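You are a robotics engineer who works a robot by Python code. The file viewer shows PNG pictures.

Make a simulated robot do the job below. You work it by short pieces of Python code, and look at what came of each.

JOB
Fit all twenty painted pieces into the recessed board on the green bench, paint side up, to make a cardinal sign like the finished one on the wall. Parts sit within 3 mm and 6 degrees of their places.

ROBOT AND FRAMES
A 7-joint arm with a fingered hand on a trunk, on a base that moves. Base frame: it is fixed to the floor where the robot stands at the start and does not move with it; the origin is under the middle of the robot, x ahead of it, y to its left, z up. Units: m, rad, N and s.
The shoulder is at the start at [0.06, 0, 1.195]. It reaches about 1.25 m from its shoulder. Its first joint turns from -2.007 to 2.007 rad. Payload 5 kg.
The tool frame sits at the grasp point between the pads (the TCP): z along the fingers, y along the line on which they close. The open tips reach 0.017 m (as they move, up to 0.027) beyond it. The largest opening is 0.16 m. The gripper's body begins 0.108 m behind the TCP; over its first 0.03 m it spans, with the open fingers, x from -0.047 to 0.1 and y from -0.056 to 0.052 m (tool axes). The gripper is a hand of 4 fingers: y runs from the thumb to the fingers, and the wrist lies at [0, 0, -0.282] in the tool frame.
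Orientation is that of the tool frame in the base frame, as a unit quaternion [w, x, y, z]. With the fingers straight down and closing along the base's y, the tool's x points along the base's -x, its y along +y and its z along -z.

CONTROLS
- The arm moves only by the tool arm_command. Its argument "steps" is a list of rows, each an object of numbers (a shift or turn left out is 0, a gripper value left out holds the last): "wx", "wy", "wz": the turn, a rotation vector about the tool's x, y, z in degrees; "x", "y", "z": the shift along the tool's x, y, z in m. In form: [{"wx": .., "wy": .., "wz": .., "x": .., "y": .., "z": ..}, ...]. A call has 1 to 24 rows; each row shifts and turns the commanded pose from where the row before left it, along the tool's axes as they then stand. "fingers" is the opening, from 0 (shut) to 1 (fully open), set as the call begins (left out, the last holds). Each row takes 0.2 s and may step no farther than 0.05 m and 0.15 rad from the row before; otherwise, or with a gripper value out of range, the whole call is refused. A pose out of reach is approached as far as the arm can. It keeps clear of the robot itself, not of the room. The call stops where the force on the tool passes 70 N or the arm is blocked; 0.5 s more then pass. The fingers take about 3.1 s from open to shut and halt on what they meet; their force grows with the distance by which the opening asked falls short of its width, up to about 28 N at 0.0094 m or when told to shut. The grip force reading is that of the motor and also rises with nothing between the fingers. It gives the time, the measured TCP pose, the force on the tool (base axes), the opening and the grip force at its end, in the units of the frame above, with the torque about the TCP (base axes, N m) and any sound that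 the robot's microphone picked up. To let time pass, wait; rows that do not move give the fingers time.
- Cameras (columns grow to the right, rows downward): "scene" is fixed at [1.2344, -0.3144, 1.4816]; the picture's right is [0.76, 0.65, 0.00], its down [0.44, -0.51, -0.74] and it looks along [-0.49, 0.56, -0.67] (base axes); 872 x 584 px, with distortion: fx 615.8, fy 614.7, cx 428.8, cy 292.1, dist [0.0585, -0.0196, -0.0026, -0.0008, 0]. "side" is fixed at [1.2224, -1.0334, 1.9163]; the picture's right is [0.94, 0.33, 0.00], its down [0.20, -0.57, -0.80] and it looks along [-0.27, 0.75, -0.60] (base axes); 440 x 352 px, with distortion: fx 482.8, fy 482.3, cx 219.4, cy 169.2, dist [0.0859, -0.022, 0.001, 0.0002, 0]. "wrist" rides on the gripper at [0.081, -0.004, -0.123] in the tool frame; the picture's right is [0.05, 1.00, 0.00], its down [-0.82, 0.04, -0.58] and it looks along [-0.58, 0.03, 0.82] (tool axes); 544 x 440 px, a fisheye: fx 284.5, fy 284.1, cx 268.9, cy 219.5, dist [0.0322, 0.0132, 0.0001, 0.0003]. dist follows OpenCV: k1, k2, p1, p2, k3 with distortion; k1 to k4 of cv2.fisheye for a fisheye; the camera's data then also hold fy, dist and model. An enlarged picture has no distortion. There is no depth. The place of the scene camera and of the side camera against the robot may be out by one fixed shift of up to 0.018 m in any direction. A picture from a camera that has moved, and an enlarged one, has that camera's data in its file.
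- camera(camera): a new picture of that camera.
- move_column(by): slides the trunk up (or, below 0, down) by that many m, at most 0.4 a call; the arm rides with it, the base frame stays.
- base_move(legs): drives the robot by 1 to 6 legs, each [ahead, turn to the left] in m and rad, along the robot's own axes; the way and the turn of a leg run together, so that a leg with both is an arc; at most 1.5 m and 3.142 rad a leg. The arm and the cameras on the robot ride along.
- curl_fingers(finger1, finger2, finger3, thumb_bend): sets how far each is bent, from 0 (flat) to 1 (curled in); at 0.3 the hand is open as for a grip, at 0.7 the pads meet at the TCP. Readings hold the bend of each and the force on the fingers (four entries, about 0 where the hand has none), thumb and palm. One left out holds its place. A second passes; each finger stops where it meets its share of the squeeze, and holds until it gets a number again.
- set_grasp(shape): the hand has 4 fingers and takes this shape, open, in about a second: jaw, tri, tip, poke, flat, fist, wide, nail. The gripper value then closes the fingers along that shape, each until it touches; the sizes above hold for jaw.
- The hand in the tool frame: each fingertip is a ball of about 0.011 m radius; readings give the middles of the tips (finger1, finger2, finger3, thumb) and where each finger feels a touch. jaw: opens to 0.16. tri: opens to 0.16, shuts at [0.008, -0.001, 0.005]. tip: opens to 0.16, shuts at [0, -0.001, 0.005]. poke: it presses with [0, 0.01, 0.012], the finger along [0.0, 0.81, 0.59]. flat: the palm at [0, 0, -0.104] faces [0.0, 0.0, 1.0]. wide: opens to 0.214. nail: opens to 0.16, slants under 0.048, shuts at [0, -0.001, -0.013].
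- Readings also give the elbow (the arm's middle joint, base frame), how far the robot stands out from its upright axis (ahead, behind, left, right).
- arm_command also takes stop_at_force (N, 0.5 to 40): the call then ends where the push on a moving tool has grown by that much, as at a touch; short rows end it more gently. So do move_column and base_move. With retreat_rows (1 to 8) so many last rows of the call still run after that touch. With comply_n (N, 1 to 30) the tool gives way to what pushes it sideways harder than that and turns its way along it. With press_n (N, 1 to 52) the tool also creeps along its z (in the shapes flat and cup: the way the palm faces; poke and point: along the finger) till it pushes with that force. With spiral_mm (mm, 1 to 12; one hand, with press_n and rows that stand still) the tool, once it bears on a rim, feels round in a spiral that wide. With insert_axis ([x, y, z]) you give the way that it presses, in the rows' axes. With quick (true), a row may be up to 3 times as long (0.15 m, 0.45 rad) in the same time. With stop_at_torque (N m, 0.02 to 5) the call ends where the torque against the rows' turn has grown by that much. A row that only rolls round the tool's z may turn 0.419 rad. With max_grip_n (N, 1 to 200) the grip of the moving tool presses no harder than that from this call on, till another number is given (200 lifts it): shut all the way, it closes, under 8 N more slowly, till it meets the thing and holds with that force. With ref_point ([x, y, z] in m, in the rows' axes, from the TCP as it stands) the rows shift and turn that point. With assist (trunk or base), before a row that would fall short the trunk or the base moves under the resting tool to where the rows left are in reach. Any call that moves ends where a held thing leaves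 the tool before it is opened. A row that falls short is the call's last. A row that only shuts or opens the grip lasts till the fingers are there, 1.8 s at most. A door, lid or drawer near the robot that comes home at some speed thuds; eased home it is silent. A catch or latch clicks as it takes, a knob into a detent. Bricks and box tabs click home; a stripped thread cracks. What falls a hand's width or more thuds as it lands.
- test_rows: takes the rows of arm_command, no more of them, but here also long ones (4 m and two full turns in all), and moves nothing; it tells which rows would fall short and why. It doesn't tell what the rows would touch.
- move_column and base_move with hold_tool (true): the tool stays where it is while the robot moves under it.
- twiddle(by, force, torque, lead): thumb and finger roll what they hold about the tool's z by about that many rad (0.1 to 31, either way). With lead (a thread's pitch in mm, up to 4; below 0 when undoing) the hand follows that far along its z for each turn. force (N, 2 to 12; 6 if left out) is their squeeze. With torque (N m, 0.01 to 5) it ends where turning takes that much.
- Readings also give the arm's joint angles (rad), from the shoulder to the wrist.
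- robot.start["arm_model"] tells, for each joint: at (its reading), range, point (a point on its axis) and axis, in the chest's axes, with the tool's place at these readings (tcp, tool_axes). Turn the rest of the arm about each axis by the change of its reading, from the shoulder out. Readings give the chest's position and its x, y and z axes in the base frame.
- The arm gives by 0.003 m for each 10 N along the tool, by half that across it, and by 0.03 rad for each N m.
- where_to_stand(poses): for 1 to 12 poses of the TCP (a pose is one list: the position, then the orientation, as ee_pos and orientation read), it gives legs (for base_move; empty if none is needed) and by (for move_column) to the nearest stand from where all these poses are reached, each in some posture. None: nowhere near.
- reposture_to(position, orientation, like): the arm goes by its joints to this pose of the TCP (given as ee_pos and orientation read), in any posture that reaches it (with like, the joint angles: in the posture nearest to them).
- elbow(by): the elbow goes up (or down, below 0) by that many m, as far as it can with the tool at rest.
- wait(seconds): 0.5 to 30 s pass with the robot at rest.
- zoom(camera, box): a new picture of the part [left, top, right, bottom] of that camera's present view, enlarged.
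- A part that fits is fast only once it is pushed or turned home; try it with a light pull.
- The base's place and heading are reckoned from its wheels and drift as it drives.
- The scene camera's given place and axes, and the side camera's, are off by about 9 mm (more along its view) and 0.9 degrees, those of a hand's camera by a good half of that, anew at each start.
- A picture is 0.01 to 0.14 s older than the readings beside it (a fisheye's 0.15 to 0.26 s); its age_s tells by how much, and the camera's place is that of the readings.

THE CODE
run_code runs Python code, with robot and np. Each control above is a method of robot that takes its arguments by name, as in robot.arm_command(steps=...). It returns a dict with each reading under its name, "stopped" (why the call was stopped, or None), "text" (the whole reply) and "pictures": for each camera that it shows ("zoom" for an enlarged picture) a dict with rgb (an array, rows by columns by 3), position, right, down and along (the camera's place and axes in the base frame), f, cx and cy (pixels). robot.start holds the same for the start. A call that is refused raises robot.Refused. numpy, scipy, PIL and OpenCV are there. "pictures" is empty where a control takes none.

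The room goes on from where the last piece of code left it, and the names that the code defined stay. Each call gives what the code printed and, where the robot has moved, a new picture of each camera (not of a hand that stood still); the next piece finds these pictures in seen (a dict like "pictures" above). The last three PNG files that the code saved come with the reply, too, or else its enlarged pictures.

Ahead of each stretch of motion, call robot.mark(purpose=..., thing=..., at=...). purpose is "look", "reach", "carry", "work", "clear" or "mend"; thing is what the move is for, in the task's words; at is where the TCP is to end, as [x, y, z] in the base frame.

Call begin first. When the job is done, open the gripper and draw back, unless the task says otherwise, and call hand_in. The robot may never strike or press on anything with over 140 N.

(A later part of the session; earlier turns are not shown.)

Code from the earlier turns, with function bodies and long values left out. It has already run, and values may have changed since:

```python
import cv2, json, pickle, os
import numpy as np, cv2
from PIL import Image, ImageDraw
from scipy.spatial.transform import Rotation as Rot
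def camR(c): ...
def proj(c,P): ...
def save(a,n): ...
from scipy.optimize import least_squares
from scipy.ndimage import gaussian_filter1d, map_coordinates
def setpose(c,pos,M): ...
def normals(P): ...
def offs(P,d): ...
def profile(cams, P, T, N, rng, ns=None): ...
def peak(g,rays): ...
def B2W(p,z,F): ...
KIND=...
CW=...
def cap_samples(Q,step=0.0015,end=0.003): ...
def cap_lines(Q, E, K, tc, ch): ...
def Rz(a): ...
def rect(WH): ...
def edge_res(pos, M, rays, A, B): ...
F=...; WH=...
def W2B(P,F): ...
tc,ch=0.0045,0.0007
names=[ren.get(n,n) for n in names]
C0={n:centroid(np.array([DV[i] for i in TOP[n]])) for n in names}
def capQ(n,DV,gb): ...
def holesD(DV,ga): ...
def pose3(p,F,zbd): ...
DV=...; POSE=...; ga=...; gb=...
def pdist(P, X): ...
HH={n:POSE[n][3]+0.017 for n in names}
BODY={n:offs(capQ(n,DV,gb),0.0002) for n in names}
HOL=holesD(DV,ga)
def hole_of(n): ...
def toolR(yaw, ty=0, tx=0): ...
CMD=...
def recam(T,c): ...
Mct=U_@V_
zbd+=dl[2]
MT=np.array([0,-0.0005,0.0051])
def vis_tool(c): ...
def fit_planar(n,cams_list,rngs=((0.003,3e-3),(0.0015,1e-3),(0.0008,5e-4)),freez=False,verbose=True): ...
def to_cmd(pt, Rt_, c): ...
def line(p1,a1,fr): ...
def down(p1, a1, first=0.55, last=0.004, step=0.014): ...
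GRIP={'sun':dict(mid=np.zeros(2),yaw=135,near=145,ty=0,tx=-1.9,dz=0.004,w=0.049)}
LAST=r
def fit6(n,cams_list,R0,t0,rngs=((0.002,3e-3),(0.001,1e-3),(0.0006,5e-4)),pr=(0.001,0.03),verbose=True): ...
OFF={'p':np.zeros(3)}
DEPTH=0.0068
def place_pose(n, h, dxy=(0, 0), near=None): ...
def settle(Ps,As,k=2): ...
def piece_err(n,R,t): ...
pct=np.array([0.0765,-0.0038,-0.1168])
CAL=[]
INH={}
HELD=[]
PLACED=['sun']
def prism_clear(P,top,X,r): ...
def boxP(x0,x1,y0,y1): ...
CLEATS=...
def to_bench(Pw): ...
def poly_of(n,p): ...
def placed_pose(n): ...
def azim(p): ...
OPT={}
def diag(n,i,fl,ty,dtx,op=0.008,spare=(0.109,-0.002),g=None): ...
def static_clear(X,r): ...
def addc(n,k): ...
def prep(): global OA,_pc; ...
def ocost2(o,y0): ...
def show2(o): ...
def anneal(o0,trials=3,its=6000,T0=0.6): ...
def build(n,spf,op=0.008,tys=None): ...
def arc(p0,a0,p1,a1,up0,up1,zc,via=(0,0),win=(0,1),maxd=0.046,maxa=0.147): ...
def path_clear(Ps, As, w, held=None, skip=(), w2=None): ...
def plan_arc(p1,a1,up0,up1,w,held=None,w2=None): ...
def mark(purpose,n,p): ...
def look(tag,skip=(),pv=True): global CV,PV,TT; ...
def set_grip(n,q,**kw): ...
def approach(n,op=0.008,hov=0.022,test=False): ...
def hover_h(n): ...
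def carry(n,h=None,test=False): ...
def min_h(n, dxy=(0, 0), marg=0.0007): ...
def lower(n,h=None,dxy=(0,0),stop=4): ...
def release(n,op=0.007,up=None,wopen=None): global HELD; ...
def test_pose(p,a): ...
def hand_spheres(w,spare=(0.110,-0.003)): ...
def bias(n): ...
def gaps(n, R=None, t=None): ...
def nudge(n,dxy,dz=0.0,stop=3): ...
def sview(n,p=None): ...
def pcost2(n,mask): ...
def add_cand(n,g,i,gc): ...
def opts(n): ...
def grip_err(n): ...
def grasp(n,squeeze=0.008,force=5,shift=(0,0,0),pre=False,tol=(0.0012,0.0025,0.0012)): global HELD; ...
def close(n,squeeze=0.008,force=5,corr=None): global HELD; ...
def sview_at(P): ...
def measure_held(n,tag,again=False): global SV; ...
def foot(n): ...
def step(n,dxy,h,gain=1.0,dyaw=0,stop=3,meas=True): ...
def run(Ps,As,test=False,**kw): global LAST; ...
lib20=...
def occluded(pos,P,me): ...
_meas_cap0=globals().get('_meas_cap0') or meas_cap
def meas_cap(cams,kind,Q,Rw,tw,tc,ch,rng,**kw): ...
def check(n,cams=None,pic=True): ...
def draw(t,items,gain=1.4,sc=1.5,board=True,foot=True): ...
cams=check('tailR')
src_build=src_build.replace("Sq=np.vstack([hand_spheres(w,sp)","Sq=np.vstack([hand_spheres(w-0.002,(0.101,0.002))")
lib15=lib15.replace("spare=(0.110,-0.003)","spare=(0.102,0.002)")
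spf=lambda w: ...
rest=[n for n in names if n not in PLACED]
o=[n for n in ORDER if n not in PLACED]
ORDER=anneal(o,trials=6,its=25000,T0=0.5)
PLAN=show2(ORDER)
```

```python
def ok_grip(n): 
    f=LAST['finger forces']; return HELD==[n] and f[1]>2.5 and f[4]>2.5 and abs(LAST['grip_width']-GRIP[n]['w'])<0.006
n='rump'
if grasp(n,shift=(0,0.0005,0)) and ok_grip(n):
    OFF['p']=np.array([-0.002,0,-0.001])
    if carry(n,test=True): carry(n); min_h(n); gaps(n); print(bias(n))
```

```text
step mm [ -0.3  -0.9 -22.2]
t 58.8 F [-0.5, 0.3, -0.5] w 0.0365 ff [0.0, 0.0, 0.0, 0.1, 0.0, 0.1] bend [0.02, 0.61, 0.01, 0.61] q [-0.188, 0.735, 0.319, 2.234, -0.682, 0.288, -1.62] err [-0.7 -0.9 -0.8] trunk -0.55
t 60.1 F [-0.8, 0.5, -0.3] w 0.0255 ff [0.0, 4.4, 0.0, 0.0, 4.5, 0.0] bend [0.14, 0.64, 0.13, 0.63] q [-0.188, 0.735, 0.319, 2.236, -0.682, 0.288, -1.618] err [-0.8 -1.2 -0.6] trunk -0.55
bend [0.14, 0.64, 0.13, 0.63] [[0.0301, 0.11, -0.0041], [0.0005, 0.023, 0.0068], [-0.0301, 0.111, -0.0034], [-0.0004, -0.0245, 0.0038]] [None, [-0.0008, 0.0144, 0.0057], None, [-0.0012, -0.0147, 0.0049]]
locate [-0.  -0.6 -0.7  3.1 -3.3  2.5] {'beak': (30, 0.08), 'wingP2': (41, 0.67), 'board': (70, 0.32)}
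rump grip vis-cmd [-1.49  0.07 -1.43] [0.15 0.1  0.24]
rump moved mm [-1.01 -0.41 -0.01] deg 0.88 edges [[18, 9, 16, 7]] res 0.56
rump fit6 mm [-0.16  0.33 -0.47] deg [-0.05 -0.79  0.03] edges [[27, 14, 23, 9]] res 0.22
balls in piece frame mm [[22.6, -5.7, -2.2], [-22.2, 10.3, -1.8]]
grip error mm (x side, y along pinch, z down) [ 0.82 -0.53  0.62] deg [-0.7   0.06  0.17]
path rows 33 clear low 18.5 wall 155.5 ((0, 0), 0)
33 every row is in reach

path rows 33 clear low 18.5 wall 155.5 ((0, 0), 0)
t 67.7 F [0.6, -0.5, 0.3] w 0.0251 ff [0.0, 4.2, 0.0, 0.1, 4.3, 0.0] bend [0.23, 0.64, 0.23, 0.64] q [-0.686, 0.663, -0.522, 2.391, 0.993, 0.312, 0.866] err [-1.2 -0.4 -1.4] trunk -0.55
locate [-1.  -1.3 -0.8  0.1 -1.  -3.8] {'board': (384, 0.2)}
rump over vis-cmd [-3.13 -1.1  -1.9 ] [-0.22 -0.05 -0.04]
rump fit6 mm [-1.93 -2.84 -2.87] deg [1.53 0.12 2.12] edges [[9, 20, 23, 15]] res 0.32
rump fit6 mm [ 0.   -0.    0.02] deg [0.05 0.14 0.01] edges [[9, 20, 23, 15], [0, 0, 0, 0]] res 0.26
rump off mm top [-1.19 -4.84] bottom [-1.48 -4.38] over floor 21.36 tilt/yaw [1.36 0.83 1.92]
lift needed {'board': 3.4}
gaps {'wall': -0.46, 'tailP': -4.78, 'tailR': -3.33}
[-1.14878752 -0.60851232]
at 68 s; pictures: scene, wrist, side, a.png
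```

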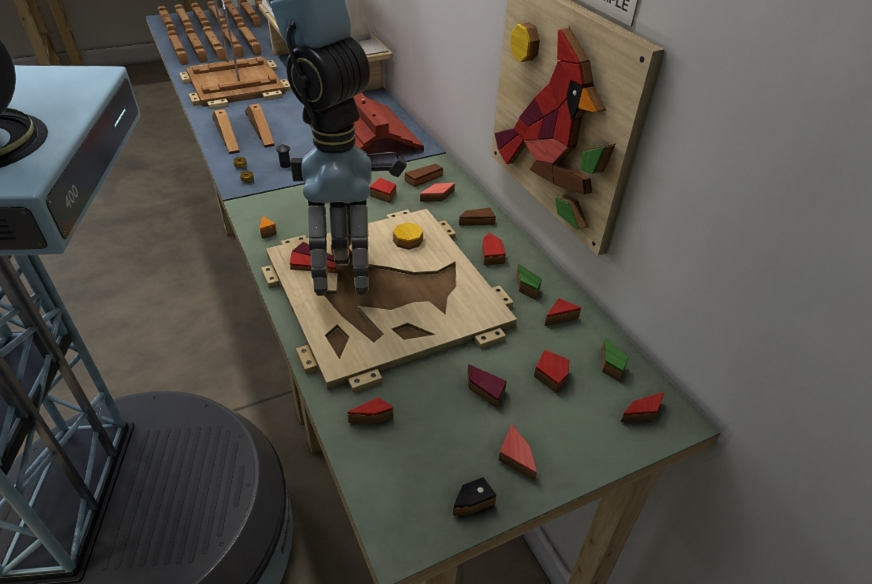

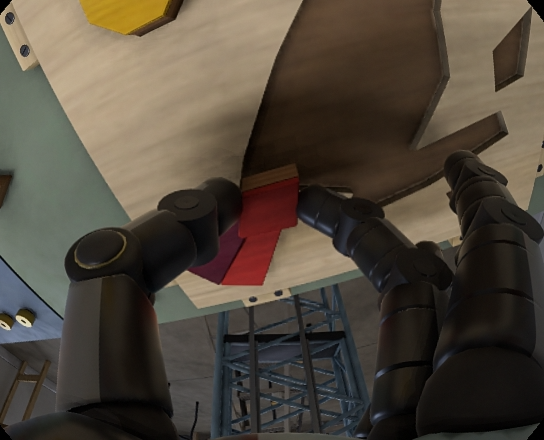

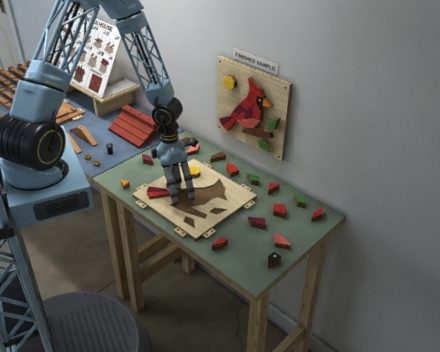

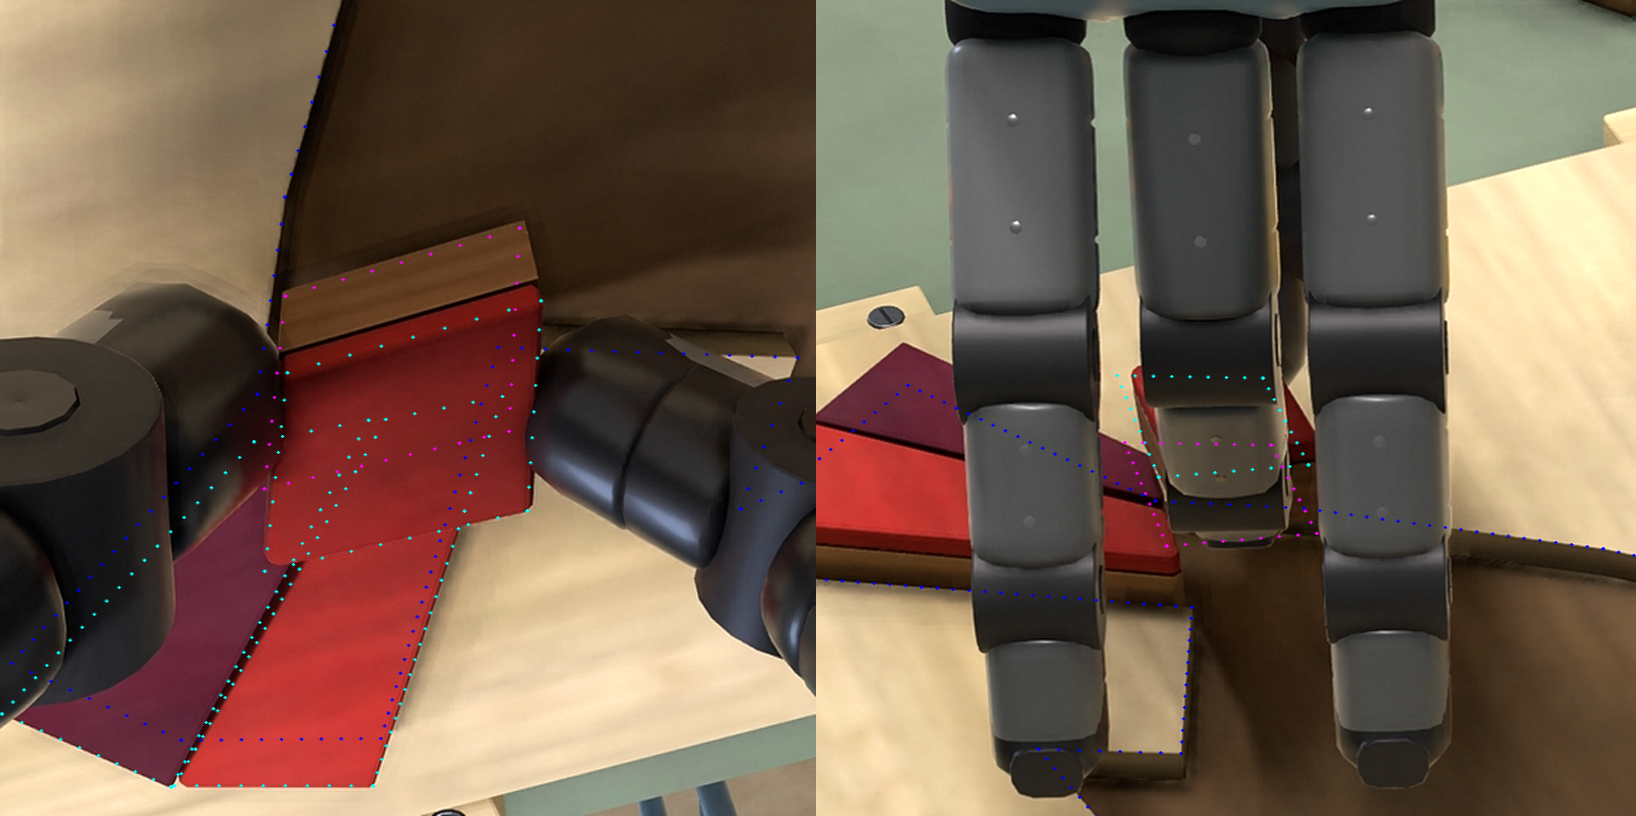

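```python
lib21=r'''
def mixloss(npr):
    def rho(z):
        r=np.stack([np.log1p(z),1/(1+z),-1/(1+z)**2]); r[0,-npr:]=z[-npr:]; r[1,-npr:]=1; r[2,-npr:]=0; return r
    return rho
HB=0.0016
def finger_block(pos,P):
    # sample points hidden by the hand (as the wrist camera places it)
    pv,Rv=vis_tool(CV); tips=np.array(LAST['fingertips']); S=hand_spheres(LAST['grip_width']-0.0005,tuple(tips[[0,2]].mean(0)[1:]))[:44]
    C=pv+S[:,:3]@Rv.T; d=P-pos; L=np.linalg.norm(d,axis=1); d=d/L[:,None]; t=np.clip((C-pos)@d.T,0,L[None]); dist=np.linalg.norm(C[:,None]-pos-t[...,None]*d[None],axis=2)
    return (dist<S[:,3:4]+0.0002).any(0)
def meas_piece(cams,n,Rw,tw,rng,step=0.001,feet=True):
    # cap outline by colour (or by any sharp step where the colour fails) and the near foot edges
    Q=capQ(n,DV,gb); pos=cams[0]['position']; me=n if n in PLACED else None
    E,S=cap_samples(Q,step); n3=np.hstack([normals(Q),np.zeros((len(Q),1))])[E]@Rw.T; PP=[];LL=[]
    for k in range(3):
        A,B=cap_lines(Q,E,np.full(len(E),k),tc,ch); PP.append((A+S[:,None]*(B-A))@Rw.T+tw); LL.append((A,B))
    T=(B-A)@Rw.T; T/=np.linalg.norm(T,axis=1,keepdims=True); v=PP[1]-pos; m=np.cross(T,v); m*=np.sign((m*n3).sum(1))[:,None]
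    K=np.argmax(np.stack([(p*m).sum(1) for p in PP],1),1); ii=np.arange(len(E)); P=np.array(PP)[K,ii]; A=np.array([l[0] for l in LL])[K,ii]; B=np.array([l[1] for l in LL])[K,ii]
    typ=np.where(K>0,0,1); face=-(v*n3).sum(1)/np.linalg.norm(v,axis=1)
    if feet:
        k=face>0.12; Bd=np.c_[BODY[n],np.full(len(Q),-HH[n]+HB)]; A2=Bd[E[k]]; B2=Bd[(E[k]+1)%len(Q)]; P2=(A2+S[k,None]*(B2-A2))@Rw.T+tw
        P=np.vstack([P,P2]); A=np.vstack([A,A2]); B=np.vstack([B,B2]); T=np.vstack([T,T[k]]); n3=np.vstack([n3,n3[k]]); typ=np.r_[typ,np.full(k.sum(),2)]; E=np.r_[E,E[k]]; face=np.r_[face,face[k]]
    ok=~occluded(pos,P,me)&~finger_block(pos,P)&~((typ==1)&(face<0.1))
    X=P+(pos-P)*((zbd-P[:,2])/(pos[2]-P[:,2]))[:,None]; low=P[:,2]<zbd+0.0003
    if low.any() and abs(W2B(tw,F)[0])<0.16 and abs(W2B(tw,F)[1])<0.15: ok&=~(low&(pdist(hole_of(n),W2B(X,F))[0]>-0.001))
    elif low.any(): ok&=~(low&(pdist(rect(WH),W2B(X,F))[0]<0.001))
    prof,rays,o2=profile(cams,P,T,n3,rng); ok&=o2
    prof,rays,A,B,typ,E=prof[ok],rays[ok],A[ok],B[ok],typ[ok],E[ok]
    if len(E)==0: return np.zeros((0,3)),np.zeros((0,3)),np.zeros((0,3)),E,typ
    kind=KIND[n]; sig=max(1.0,0.00016/(rng/40)); D=gaussian_filter1d(prof,sig,axis=1,order=1,mode='nearest')*sig*2.5
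    gc=-D@CW[kind]; gm=np.linalg.norm(D,axis=2)
    if kind=='brown': gc=np.where((typ==1)[:,None],-D@np.array([.4,.4,.2]),gm)
    usem=(typ==2)|((typ==0)&(gc.max(1)<0.8*gm.max(1)))
    g=np.where(usem[:,None],gm,gc)
    mx=g.max(1,keepdims=True); loc=(g>=np.roll(g,1,1))&(g>=np.roll(g,-1,1))&(g>np.where((usem|(typ==0))[:,None],0.8,0.5)*mx); loc[:,0]=loc[:,-1]=False
    j=np.where(typ==1,g.shape[1]-1-np.argmax(loc[:,::-1],1),np.argmax(loc,1)); w=np.abs(np.arange(g.shape[1])[None]-j[:,None])<=1
    r,b,good=peak(np.where(w,g,-1e3),rays); good&=(b>8)&loc.any(1)
    ins=prof[np.arange(len(j)),np.maximum(j-int(3*sig)-1,0)]; ch_=ins@CW[kind]/(ins.sum(1)+1)
    capok=(ins.max(1)<60) if kind=='black' else ch_>{'red':0.15,'green':0.25,'yellow':0.27,'brown':0.03}[kind]
    good&=np.where(typ==2,(ins[:,0]>ins[:,2]*1.3)&(ins[:,1]>0.5*ins[:,0]),capok)
    return r[good],A[good],B[good],E[good],typ[good]
def fit6(n,cams_list,R0,t0,rngs=((0.0012,2e-3),(0.0008,1e-3),(0.0005,6e-4)),pr=(0.001,0.03),verbose=True,feet=True):
    x=np.zeros(6); nq=len(BODY[n])
    def ps(x): return Rot.from_rotvec(x[3:]).as_matrix()@R0,t0+x[:3]
    prv=np.array([pr[0]]*3+[pr[1]]*3) if len(pr)==2 else np.array(pr)
    for rng,sg in rngs:
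        Ms=[meas_piece(cams,n,*ps(x),rng,feet=feet) for cams in cams_list]
        def fun(x,det=False):
            Rw,t=ps(x); out=[]
            for cams,(r_,a,b,E,typ) in zip(cams_list,Ms):
                if len(E)<4: out.append(np.zeros(0)); continue
                p=cams[0]['position']; k=np.linalg.norm(t-p)/0.15
                out.append(edge_res(p,camR(cams[0]),r_,a@Rw.T+t,b@Rw.T+t)/(sg*k**-0.6))
            if det: return out
            return np.concatenate(out+[2.5*x/prv])
        s=least_squares(fun,x,loss=mixloss(6),x_scale=[0.001]*3+[0.03]*3); x=s.x
    if verbose:
        o=fun(x,True); info=[{f'{"fnb"[t]}{e}':(int(((m[3]==e)&(m[4]==t)).sum()),round(float(np.median(r[(m[3]==e)&(m[4]==t)]))*sg*150,2)) for t in range(3) for e in range(nq) if ((m[3]==e)&(m[4]==t)).sum()>2} if len(r) else {} for m,r in zip(Ms,o)]
        print(n,'fit6 mm',(x[:3]*1000).round(2),'deg',np.degrees(x[3:]).round(2),str(info).replace("'",""))
    return ps(x)
def measure_held(n,tag,again=False):
    global SV
    if not again: look(n+' '+tag)
    pv,Rv=vis_tool(CV); R0,t0=Rv@INH[n][0],pv+Rv@INH[n][1]; SV=sview_at(t0); INH0[n]=INH[n]
    Rp,tp=fit6(n,[recam([PV]+TT,CV),[SV]],R0,t0,pr=(0.0005,0.015)); piece_err(n,Rp,tp); INH[n]=(Rv.T@Rp,Rv.T@(tp-pv))
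    it=[(n,Rp,tp)]
    a=draw(recam([PV],CV)[0],it,sc=1.5); b=draw(SV,it[:1],sc=1.4)[:816,200:1020]; save(np.hstack([a[:len(b)],b]),'a.png')
'''
open('lib.py','a').write(lib21); exec(lib21); INH0={}
# restore the in-hand pose measured at the pinch
tag,cp,ca_,pv0,Rv0,_=[c for c in CAL if c[0]=='rump grip'][-1]
R0,t0=pose3(POSE['rump'],F,zbd); t0=t0+np.array([-0.16,0.33,-0.47])*1e-3
INH['rump']=(Rv0.T@R0,Rv0.T@(t0-pv0))
measure_held('rump','over',again=True); gaps('rump'); min_h('rump')
```

```text
rump fit6 mm [-0.4  -0.48  0.39] deg [0.78 0.53 1.6 ] [{f0: (25, -0.0), f1: (8, -0.03), n2: (4, -0.56), b2: (23, -0.08)}, {f2: (7, 0.03), n0: (12, 0.11), b0: (27, -0.07)}]
rump off mm top [-0.76 -2.06] bottom [-0.82 -2.07] over floor 24.59 tilt/yaw [-0.03  0.19  1.36]
gaps {'wall': 0.24, 'tailP': -2.19, 'tailR': -0.91}
lift needed {'board': 5.9}
at 68 s; pictures: a.png
```

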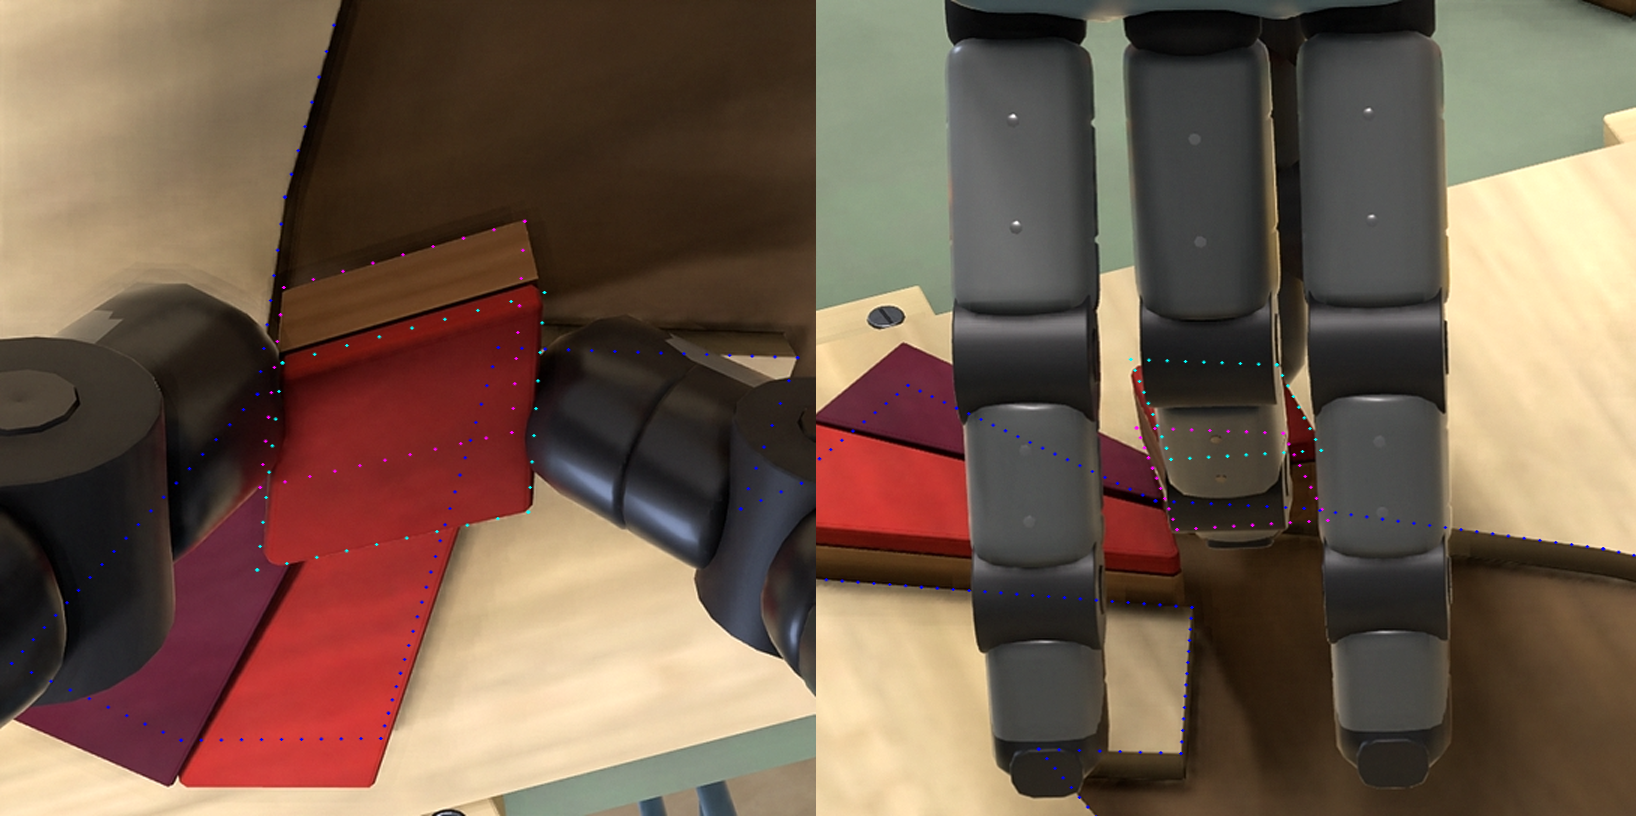

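```python
import glob
fs=sorted(glob.glob('*zoom*.png'),key=os.path.getmtime); print(len(fs),fs[-12:])
print(sorted(os.listdir('.'))[:15])
pv,Rv=vis_tool(CV); Rb,tb=Rv@INH0['rump'][0],pv+Rv@INH0['rump'][1]; cen_=pv+Rv@MT
for deg in (-12,-8,-4,0,4,8,12):
    Rr=Rot.from_rotvec(np.radians(deg)*Rv[:,1]).as_matrix()
    R_,t_=fit6('rump',[recam([PV],CV)],Rr@Rb,cen_+Rr@(tb-cen_),rngs=((0.002,3e-3),(0.0012,2e-3),(0.0008,1e-3),(0.0005,6e-4)),pr=(0.002,0.06)); piece_err('rump',R_,t_)
save(cv2.resize(np.clip(PV['rgb'][100:420,120:420]*1.8,0,255).astype(np.uint8),None,fx=3.2,fy=3.2,interpolation=cv2.INTER_CUBIC),'a.png')
```

```text
0 []
['.link', '.mark', '.new', '.shown', 'a.png', 'b.png', 'board.png', 'c.png', 'lib.py', 'near.png', 'now.json', 'ortho.png', 'pics', 'printed.txt', 'sample.png']
rump fit6 mm [1.07 1.05 0.99] deg [ 1.73 -2.62  2.73] [{f0: (26, 0.02), f1: (8, 0.0), b2: (23, 0.0)}]
rump off mm top [0.08 0.32] bottom [-0.45 -2.78] over floor 25.87 tilt/yaw [-9.17  1.72  1.8 ]
rump fit6 mm [0.67 0.47 0.49] deg [ 0.35 -1.6   2.88] [{f0: (27, 0.01), f1: (8, -0.01), b2: (23, -0.0)}]
rump off mm top [-0.09 -0.51] bottom [-0.3  -2.91] over floor 25.13 tilt/yaw [-7.08  0.73  2.16]
rump fit6 mm [-1.   -1.58 -0.23] deg [ 6.44 -5.55  3.79] [{f0: (27, -0.01), f1: (7, -0.01), n2: (23, -0.01), b2: (23, 0.01)}]
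rump off mm top [-0.82 -3.19] bottom [-0.27 -1.86] over floor 24.17 tilt/yaw [ 3.86 -1.73  3.31]
rump fit6 mm [-0.91 -1.48 -0.08] deg [ 3.49 -2.95  3.68] [{f0: (27, -0.0), f1: (7, -0.0), n2: (23, -0.01), b2: (23, 0.0)}]
rump off mm top [-0.82 -3.19] bottom [-0.22 -1.86] over floor 24.18 tilt/yaw [ 3.87 -1.87  3.4 ]
rump fit6 mm [-0.86 -1.38  0.08] deg [ 0.49 -0.43  3.61] [{f0: (27, -0.0), f1: (7, -0.03), n2: (23, -0.0), b2: (23, -0.0)}]
rump off mm top [-0.85 -3.19] bottom [-0.17 -1.85] over floor 24.19 tilt/yaw [ 3.88 -2.11  3.56]
rump fit6 mm [-0.81 -1.29  0.25] deg [-2.47  2.16  3.49] [{f0: (25, -0.0), f1: (7, -0.02), n2: (23, 0.0), b2: (23, -0.01)}]
rump off mm top [-0.86 -3.19] bottom [-0.14 -1.84] over floor 24.2 tilt/yaw [ 3.9  -2.26  3.66]
rump fit6 mm [-0.75 -1.23  0.42] deg [-5.41  4.8   3.31] [{f0: (26, 0.01), f1: (7, -0.01), n2: (23, 0.01), b2: (23, -0.01)}]
rump off mm top [-0.86 -3.19] bottom [-0.11 -1.84] over floor 24.2 tilt/yaw [ 3.92 -2.35  3.72]
at 68 s; pictures: a.png
```

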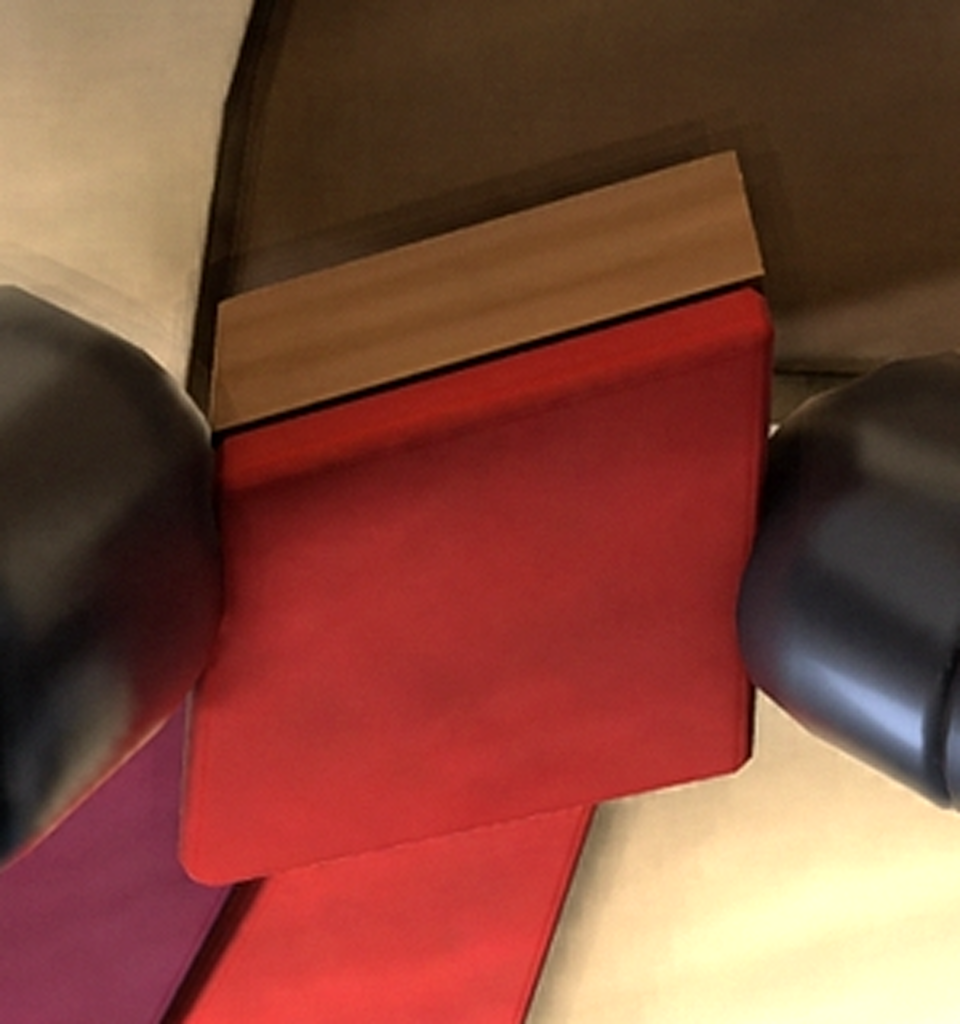

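```python
fs=sorted(glob.glob('pics/*'),key=os.path.getmtime); print(len(fs),fs[-24:])
```

```text
724 ['pics/320_zoom.json', 'pics/240_zoom.json', 'pics/231_zoom.png', 'pics/317_scene.png', 'pics/001_scene.json', 'pics/305_zoom.png', 'pics/235_side.json', 'pics/275_zoom.json', 'pics/348_side.png', 'pics/380_side.png', 'pics/068_zoom.json', 'pics/377_zoom.json', 'pics/000_side.png', 'pics/372_zoom.json', 'pics/125_zoom.json', 'pics/244_wrist.png', 'pics/086_zoom.png', 'pics/294_zoom.png', 'pics/149_zoom.png', 'pics/131_zoom.json', 'pics/331_zoom.png', 'pics/346_zoom.json', 'pics/031_zoom.png', 'pics/123_zoom.png']
at 68 s; pictures: none, as the robot has not moved
```

```python
fs=sorted(glob.glob('pics/*_zoom.png'))
cands=[]
for f in fs[-30:]:
    im=np.array(Image.open(f).convert('RGB')); j=json.load(open(f[:-4]+'.json'))
    if im.shape[:2]==(544,544) and abs(j['f']-PV['f'])<3 and abs(j['cx']-PV['cx'])<3: cands.append((f,im))
print([c[0] for c in cands])
gi=cands[-2][1]
def big(im): return cv2.resize(np.clip(im[100:420,130:410]*1.8,0,255).astype(np.uint8),None,fx=2.8,fy=2.8,interpolation=cv2.INTER_CUBIC)
save(np.hstack([big(gi),big(PV['rgb'])]),'a.png')
Cg=setpose(dict(PV,rgb=gi),pv0+Rv0@pct,Mct@Rv0.T); CVs=CV; CV=Cg
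R_,t_=fit6('rump',[[Cg]],Rv0@INH0['rump'][0],pv0+Rv0@INH0['rump'][1],rngs=((0.002,3e-3),(0.0012,2e-3),(0.0008,1e-3),(0.0005,6e-4)),pr=(0.002,0.06)); CV=CVs
print(np.degrees(Rot.from_matrix(R_).as_rotvec()),R_[:,2])
```

```text
['pics/346_zoom.png', 'pics/358_zoom.png', 'pics/368_zoom.png', 'pics/378_zoom.png']
rump fit6 mm [-0.39 -0.17 -0.17] deg [-0.44 -0.15  0.72] [{f0: (27, -0.0), f1: (7, -0.02), n2: (23, -0.0), b2: (23, -0.0)}]
[-2.54569113e-02 -5.98081642e-01 -1.37407186e+02] [-0.00262403  0.00768225  0.99996705]
at 68 s; pictures: a.png
```

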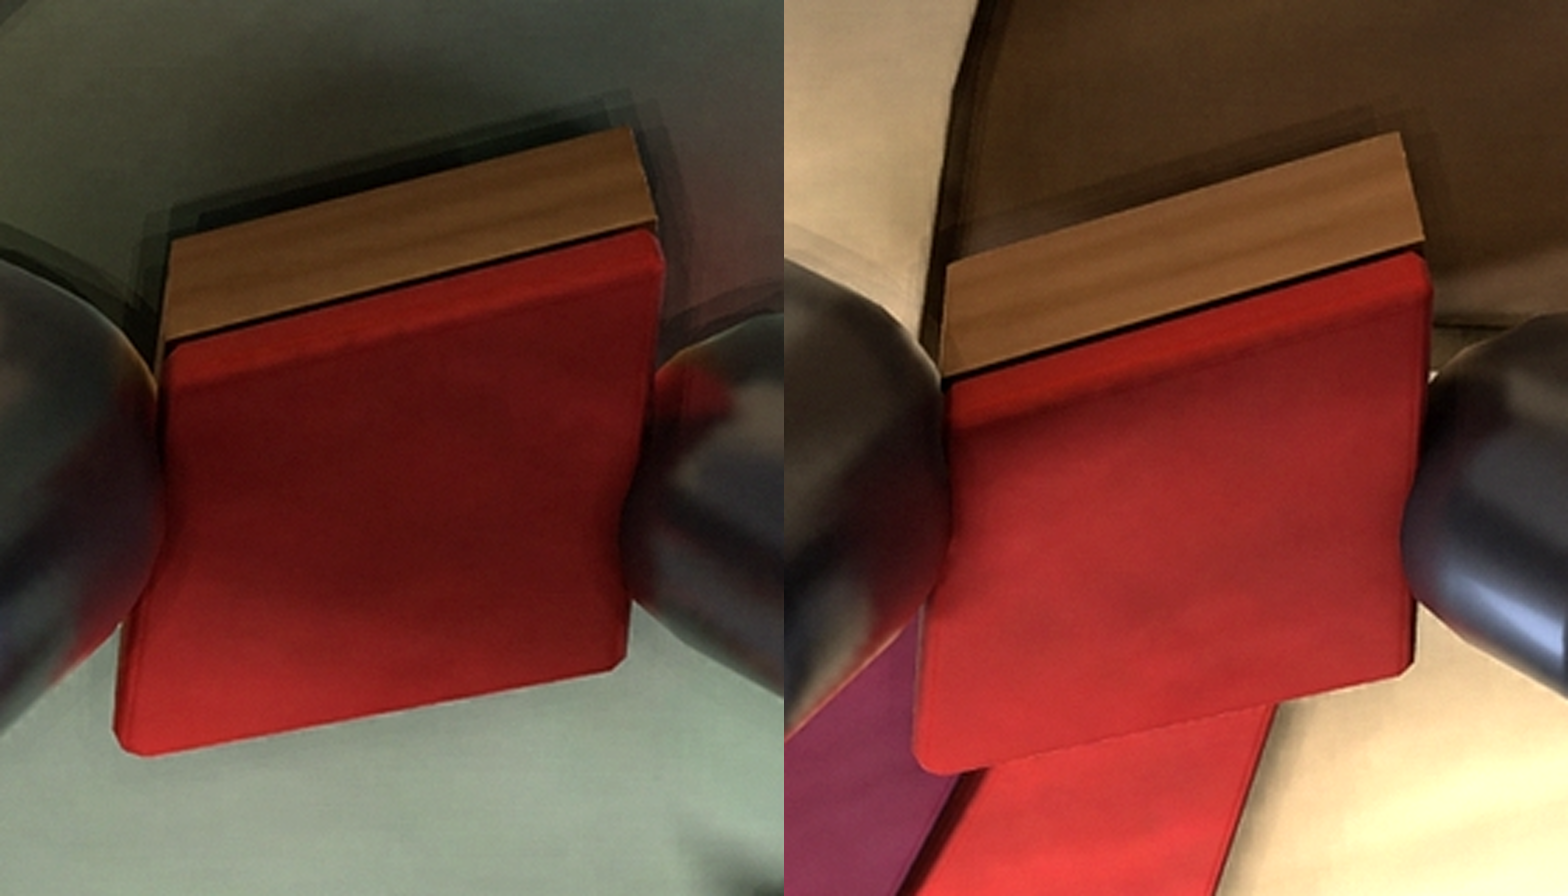

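```python
lib22=r'''
def score(n,cams_list,R,t):
    s=0
    for cams in cams_list:
        r_,a,b,E,typ=meas_piece(cams,n,R,t,0.0005)
        if len(E)<4: continue
        p=cams[0]['position']; e=edge_res(p,camR(cams[0]),r_,a@R.T+t,b@R.T+t)*np.linalg.norm(t-p); s+=np.exp(-(e/0.00012)**2).sum()
    return s
def measure_held(n,tag,again=False):
    global SV
    if not again: look(n+' '+tag); INH0[n]=INH[n]
    pv,Rv=vis_tool(CV); R0,t0=Rv@INH0[n][0],pv+Rv@INH0[n][1]; SV=sview_at(t0); cams=[recam([PV]+TT,CV),[SV]]; c=pv+Rv@MT; out=[]
    for deg in ((0,4,-4) if tag=='over' else (0,2,-2)):
        Rr=Rot.from_rotvec(np.radians(deg)*Rv[:,1]).as_matrix()
        R_,t_=fit6(n,cams[:1],Rr@R0,c+Rr@(t0-c),rngs=((0.002,3e-3),(0.0012,2e-3),(0.0007,1e-3))[(0 if tag=='over' else 1):],pr=(0.001,0.04),verbose=False); out.append((score(n,cams,R_,t_),deg,R_,t_))
    out.append((score(n,cams,R0,t0),99,R0,t0)); out.sort(key=lambda o:-o[0]); print('starts',[(round(o[0]),o[1]) for o in out])
    Rp,tp=fit6(n,cams,out[0][2],out[0][3],rngs=((0.0009,1e-3),(0.0006,6e-4),(0.0005,6e-4)),pr=(0.0007,0.02)); piece_err(n,Rp,tp); INH[n]=(Rv.T@Rp,Rv.T@(tp-pv))
    print('in-hand drift mm',((INH[n][1]-INH0[n][1])*1000).round(2),'deg',np.degrees(Rot.from_matrix(INH[n][0]@INH0[n][0].T).as_rotvec()).round(2))
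    it=[(n,Rp,tp)]; a=draw(recam([PV],CV)[0],it,sc=1.5); b=draw(SV,it,sc=1.4)[:816,200:1020]; save(np.hstack([a[:len(b)],b]),'a.png')
'''
open('lib.py','a').write(lib22); exec(lib22)
measure_held('rump','over',again=True); gaps('rump'); min_h('rump')
```

```text
starts [(66, 4), (64, 0), (54, -4), (8, 99)]
rump fit6 mm [0.14 0.41 0.69] deg [ 0.33  0.03 -0.4 ] [{f0: (26, -0.05), f1: (7, -0.11), n2: (23, -0.02), b2: (23, -0.11)}, {f2: (7, 0.05), n0: (17, -0.06)}]
rump off mm top [-0.94 -2.66] bottom [-0.53 -1.22] over floor 25.01 tilt/yaw [ 4.21 -1.28  2.54]
in-hand drift mm [-1.25  0.15 -0.73] deg [ 1.04  4.81 -2.56]
gaps {'wall': 0.28, 'tailP': -1.78, 'tailR': -0.14}
lift needed {'board': 6.8}
at 68 s; pictures: a.png
```

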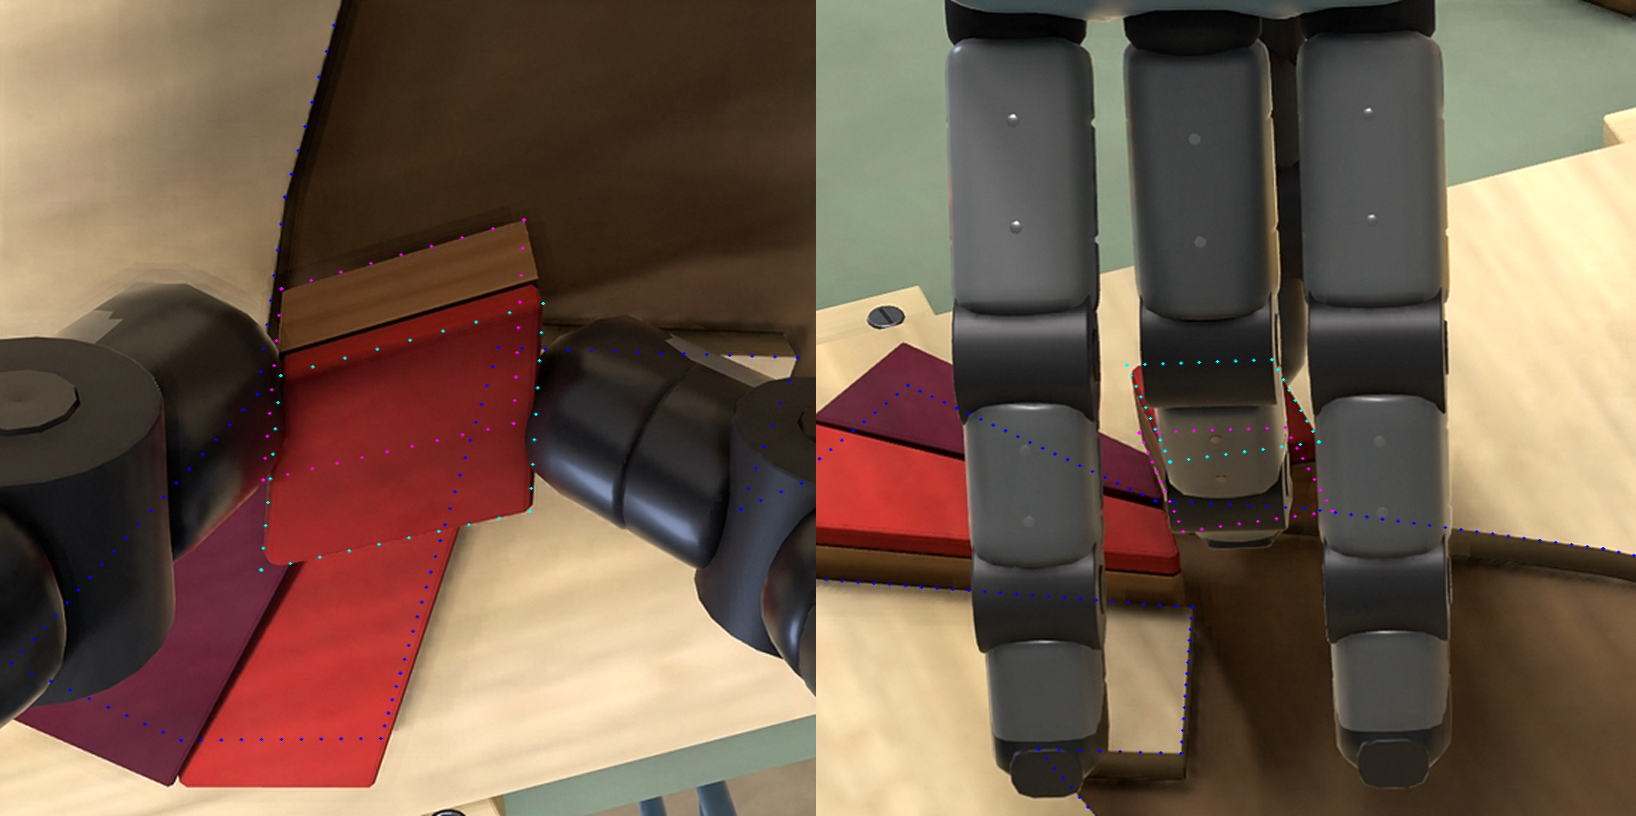

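```python
lib23=r'''
def aim(n,dxy,h,fix=(1,1,1)):
    # command that sets the piece's foot at dxy,h; each of yaw, lean, tilt is corrected by the given share
    pt,Rt_=place_pose(n,h,dxy); p1,a1=to_cmd(pt,Rt_,CV); a1=CMD['a']+np.array(fix)*(a1-CMD['a'])
    pv,Rv=vis_tool(CV); Rn=toolR(*a1)@toolR(*CMD['a']).T@Rv; Rh,th=INH[n]; ft=th-Rh[:,2]*HH[n]
    pn=B2W(C0[n]+np.array(dxy),zbd-DEPTH+h,F)-Rn@ft
    return CMD['p']+pn-pv,a1,pn,Rn
def room(n,pn,Rn,marg=0.0,op=0.007):
    w=LAST['grip_width']+0.001; tips=np.array(LAST['fingertips']); sp=tuple(tips[[0,2]].mean(0)[1:])
    S=np.vstack([hand_spheres(w,sp),hand_spheres(w+op)[:24]]); X=to_bench(pn+S[:,:3]@Rn.T); k=X[:,2]<0.07; X,r=X[k],S[k,3]+marg; out={}
    def lift(d,top):
        d=np.maximum(d,0); v=np.where(d<r,top+np.sqrt(np.maximum(r*r-d*d,0))-X[:,2],-1); j=int(v.argmax()); return float(v[j]),S[k][j]
    out['board']=lift(np.maximum(pdist(rect(WH),X[:,:2])[0],0)+np.maximum(-np.min([pdist(P,X[:,:2])[0] for P in HOL.values()],0),0),0.017)
    out['cleat']=max((lift(pdist(P,X[:,:2])[0],0.015) for P in CLEATS),key=lambda o:o[0])
    for m in names:
        if m!=n: out[m]=lift(pdist(poly_of(m,POSE[m]),X[:,:2])[0],POSE[m][3]+0.017)
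    print('hand touches at foot height',{k:(round(v*1000,1),(s[:3]*1000).round().astype(int).tolist()) for k,(v,s) in out.items() if v>-0.001}); return max(0,max(v for v,s in out.values()))
def hmin(n,dxy=(0,0),fix=(1,1,1)): return room(n,*aim(n,dxy,0,fix)[2:])
def goto(n,dxy,h,fix=(1,1,1),stop=4,by=0.004,meas=True):
    p1,a1,pn,Rn=aim(n,dxy,h,fix); d=CMD['p'][2]-p1[2]; print('step mm',((p1-CMD['p'])*1000).round(2),'deg',(a1-CMD['a']).round(2))
    Ps,As=down(p1,a1,first=min(0.9,by/d),last=0.0015,step=0.004) if d>0.002 else line(p1,a1,[0.5,1])
    r=run(*settle(Ps,As),stop_at_force=stop); print('mean F',r.get('mean force'),'touch',r.get('touch'))
    if meas: measure_held(n,'down'); gaps(n)
    return r
'''
open('lib.py','a').write(lib23); exec(lib23)
hmin('rump',fix=(1,1,0))
r=goto('rump',(0.0006,0.0012),0.0085,fix=(1,1,0),by=0.0045)
```

```text
hand touches at foot height {'board': (5.9, [3, -33, 17])}
step mm [  3.32   2.83 -16.72] deg [-2.29  4.4   0.  ]
t 69.5 F [0.0, -0.5, 0.1] w 0.0251 ff [0.0, 4.2, 0.0, 0.1, 4.4, 0.0] bend [0.23, 0.64, 0.23, 0.64] q [-0.698, 0.74, -0.564, 2.323, 0.948, 0.428, 0.949] err [-0.3 -1.5  0.2] trunk -0.55
mean F [0.11, -0.21, -0.25] touch [None, [-0.0004, 0.0156, 0.0065], None, [-0.001, -0.015, 0.0052]]
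locate [ 1.3  0.3  0.3  2.2  2.6 -5.6] {'board': (298, 0.13)}
rump down vis-cmd [-2.51 -0.28 -1.59] [-0.32  0.02  0.2 ]
starts [(73, 2), (71, 0), (68, -2), (67, 99)]
rump fit6 mm [0.1  0.46 0.61] deg [ 0.24  0.39 -0.77] [{f0: (26, -0.03), f1: (9, -0.0), n2: (23, -0.01), b2: (23, -0.09)}, {f2: (8, -0.02), n0: (21, -0.06), b0: (15, 0.0)}]
rump off mm top [0.67 2.2 ] bottom [0.76 2.19] over floor 8.9 tilt/yaw [-0.04 -0.27  0.49]
in-hand drift mm [-0.08 -0.26 -0.09] deg [-0.94  0.18 -0.51]
gaps {'wall': -0.05, 'tailP': 2.54, 'tailR': 3.53}
at 70 s; pictures: scene, wrist, side, a.png
```

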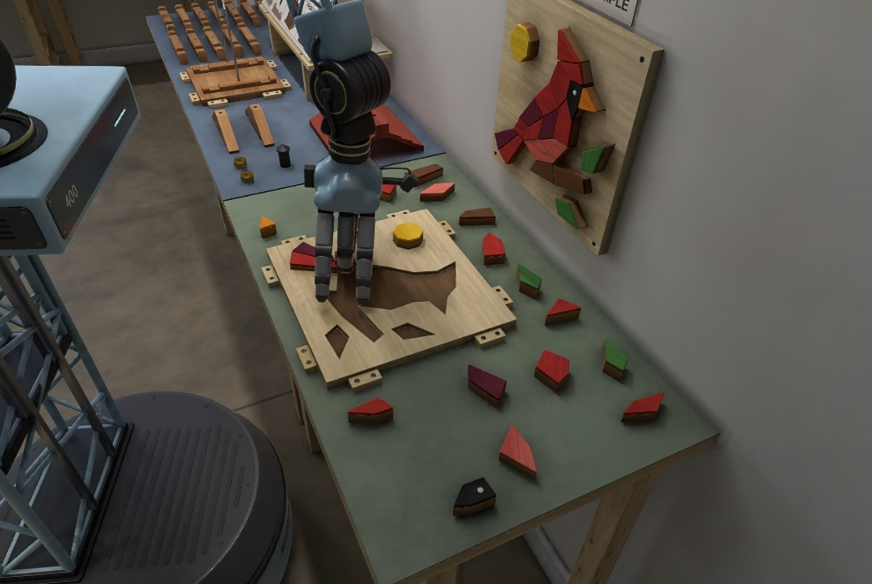

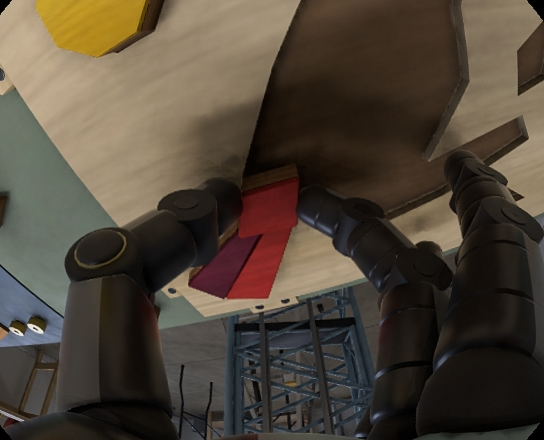

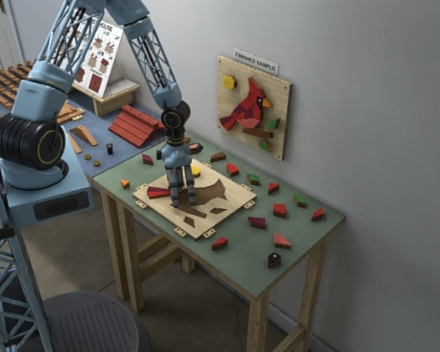

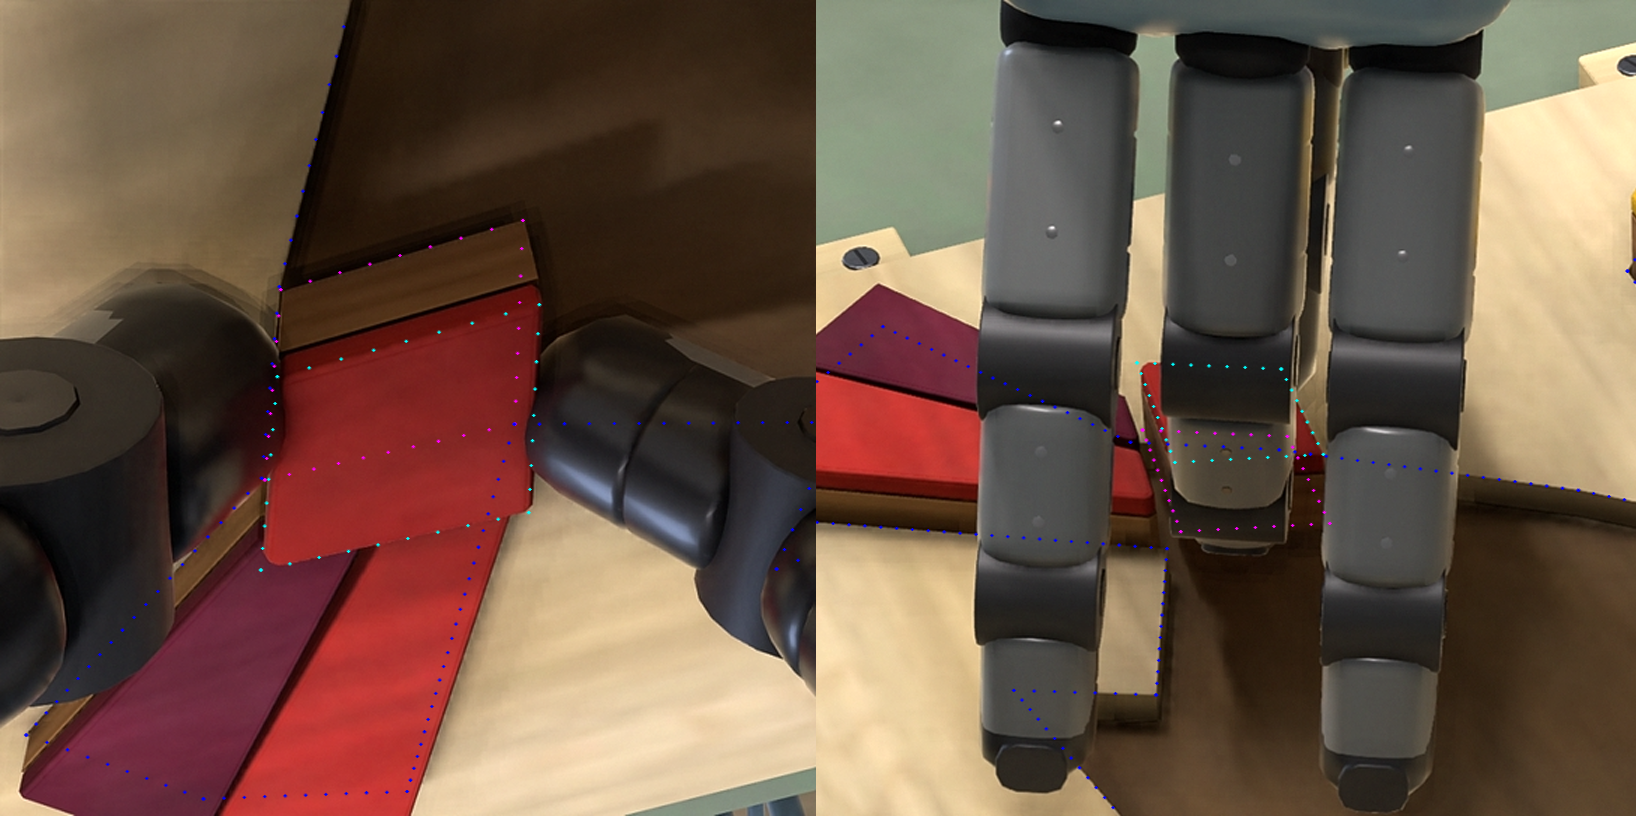

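```python
h=hmin('rump',fix=(0,0,0))
r=goto('rump',(0.0001,-0.0002),h,fix=(0,0,0),by=0.002)
```

```text
hand touches at foot height {'board': (5.8, [3, -33, 17])}
step mm [-1.58 -1.91 -3.06] deg [0. 0. 0.]
t 70.5 F [0.0, 0.3, -0.2] w 0.0251 ff [0.0, 4.2, 0.0, 0.1, 4.4, 0.0] bend [0.23, 0.64, 0.23, 0.64] q [-0.689, 0.74, -0.555, 2.328, 0.956, 0.419, 0.939] err [-1.8 -2.   0.7] trunk -0.55
mean F [-0.1, -0.11, -0.11] touch [None, [-0.0018, 0.0145, 0.0058], None, [-0.0009, -0.0143, 0.006]]
locate [ 1.2 -1.4  1.   2.8  2.5 -5.6] {'board': (298, 0.13)}
rump down vis-cmd [-1.96 -1.02 -0.62] [-0.32 -0.    0.21]
starts [(72, 0), (72, -2), (70, 99), (64, 2)]
rump fit6 mm [0.1  0.44 0.58] deg [ 0.28  0.44 -0.79] [{f0: (25, -0.03), f1: (9, -0.01), n2: (23, -0.02), b2: (23, -0.08)}, {f2: (9, -0.01), n0: (21, -0.09)}]
rump off mm top [ 0.83 -0.62] bottom [ 1.   -0.61] over floor 6.81 tilt/yaw [ 0.03 -0.51  0.57]
in-hand drift mm [ 0.03  0.   -0.02] deg [-0.21  0.14 -0.05]
gaps {'wall': 0.23, 'tailP': -0.24, 'tailR': 0.78}
at 71 s; pictures: scene, wrist, side, a.png
```

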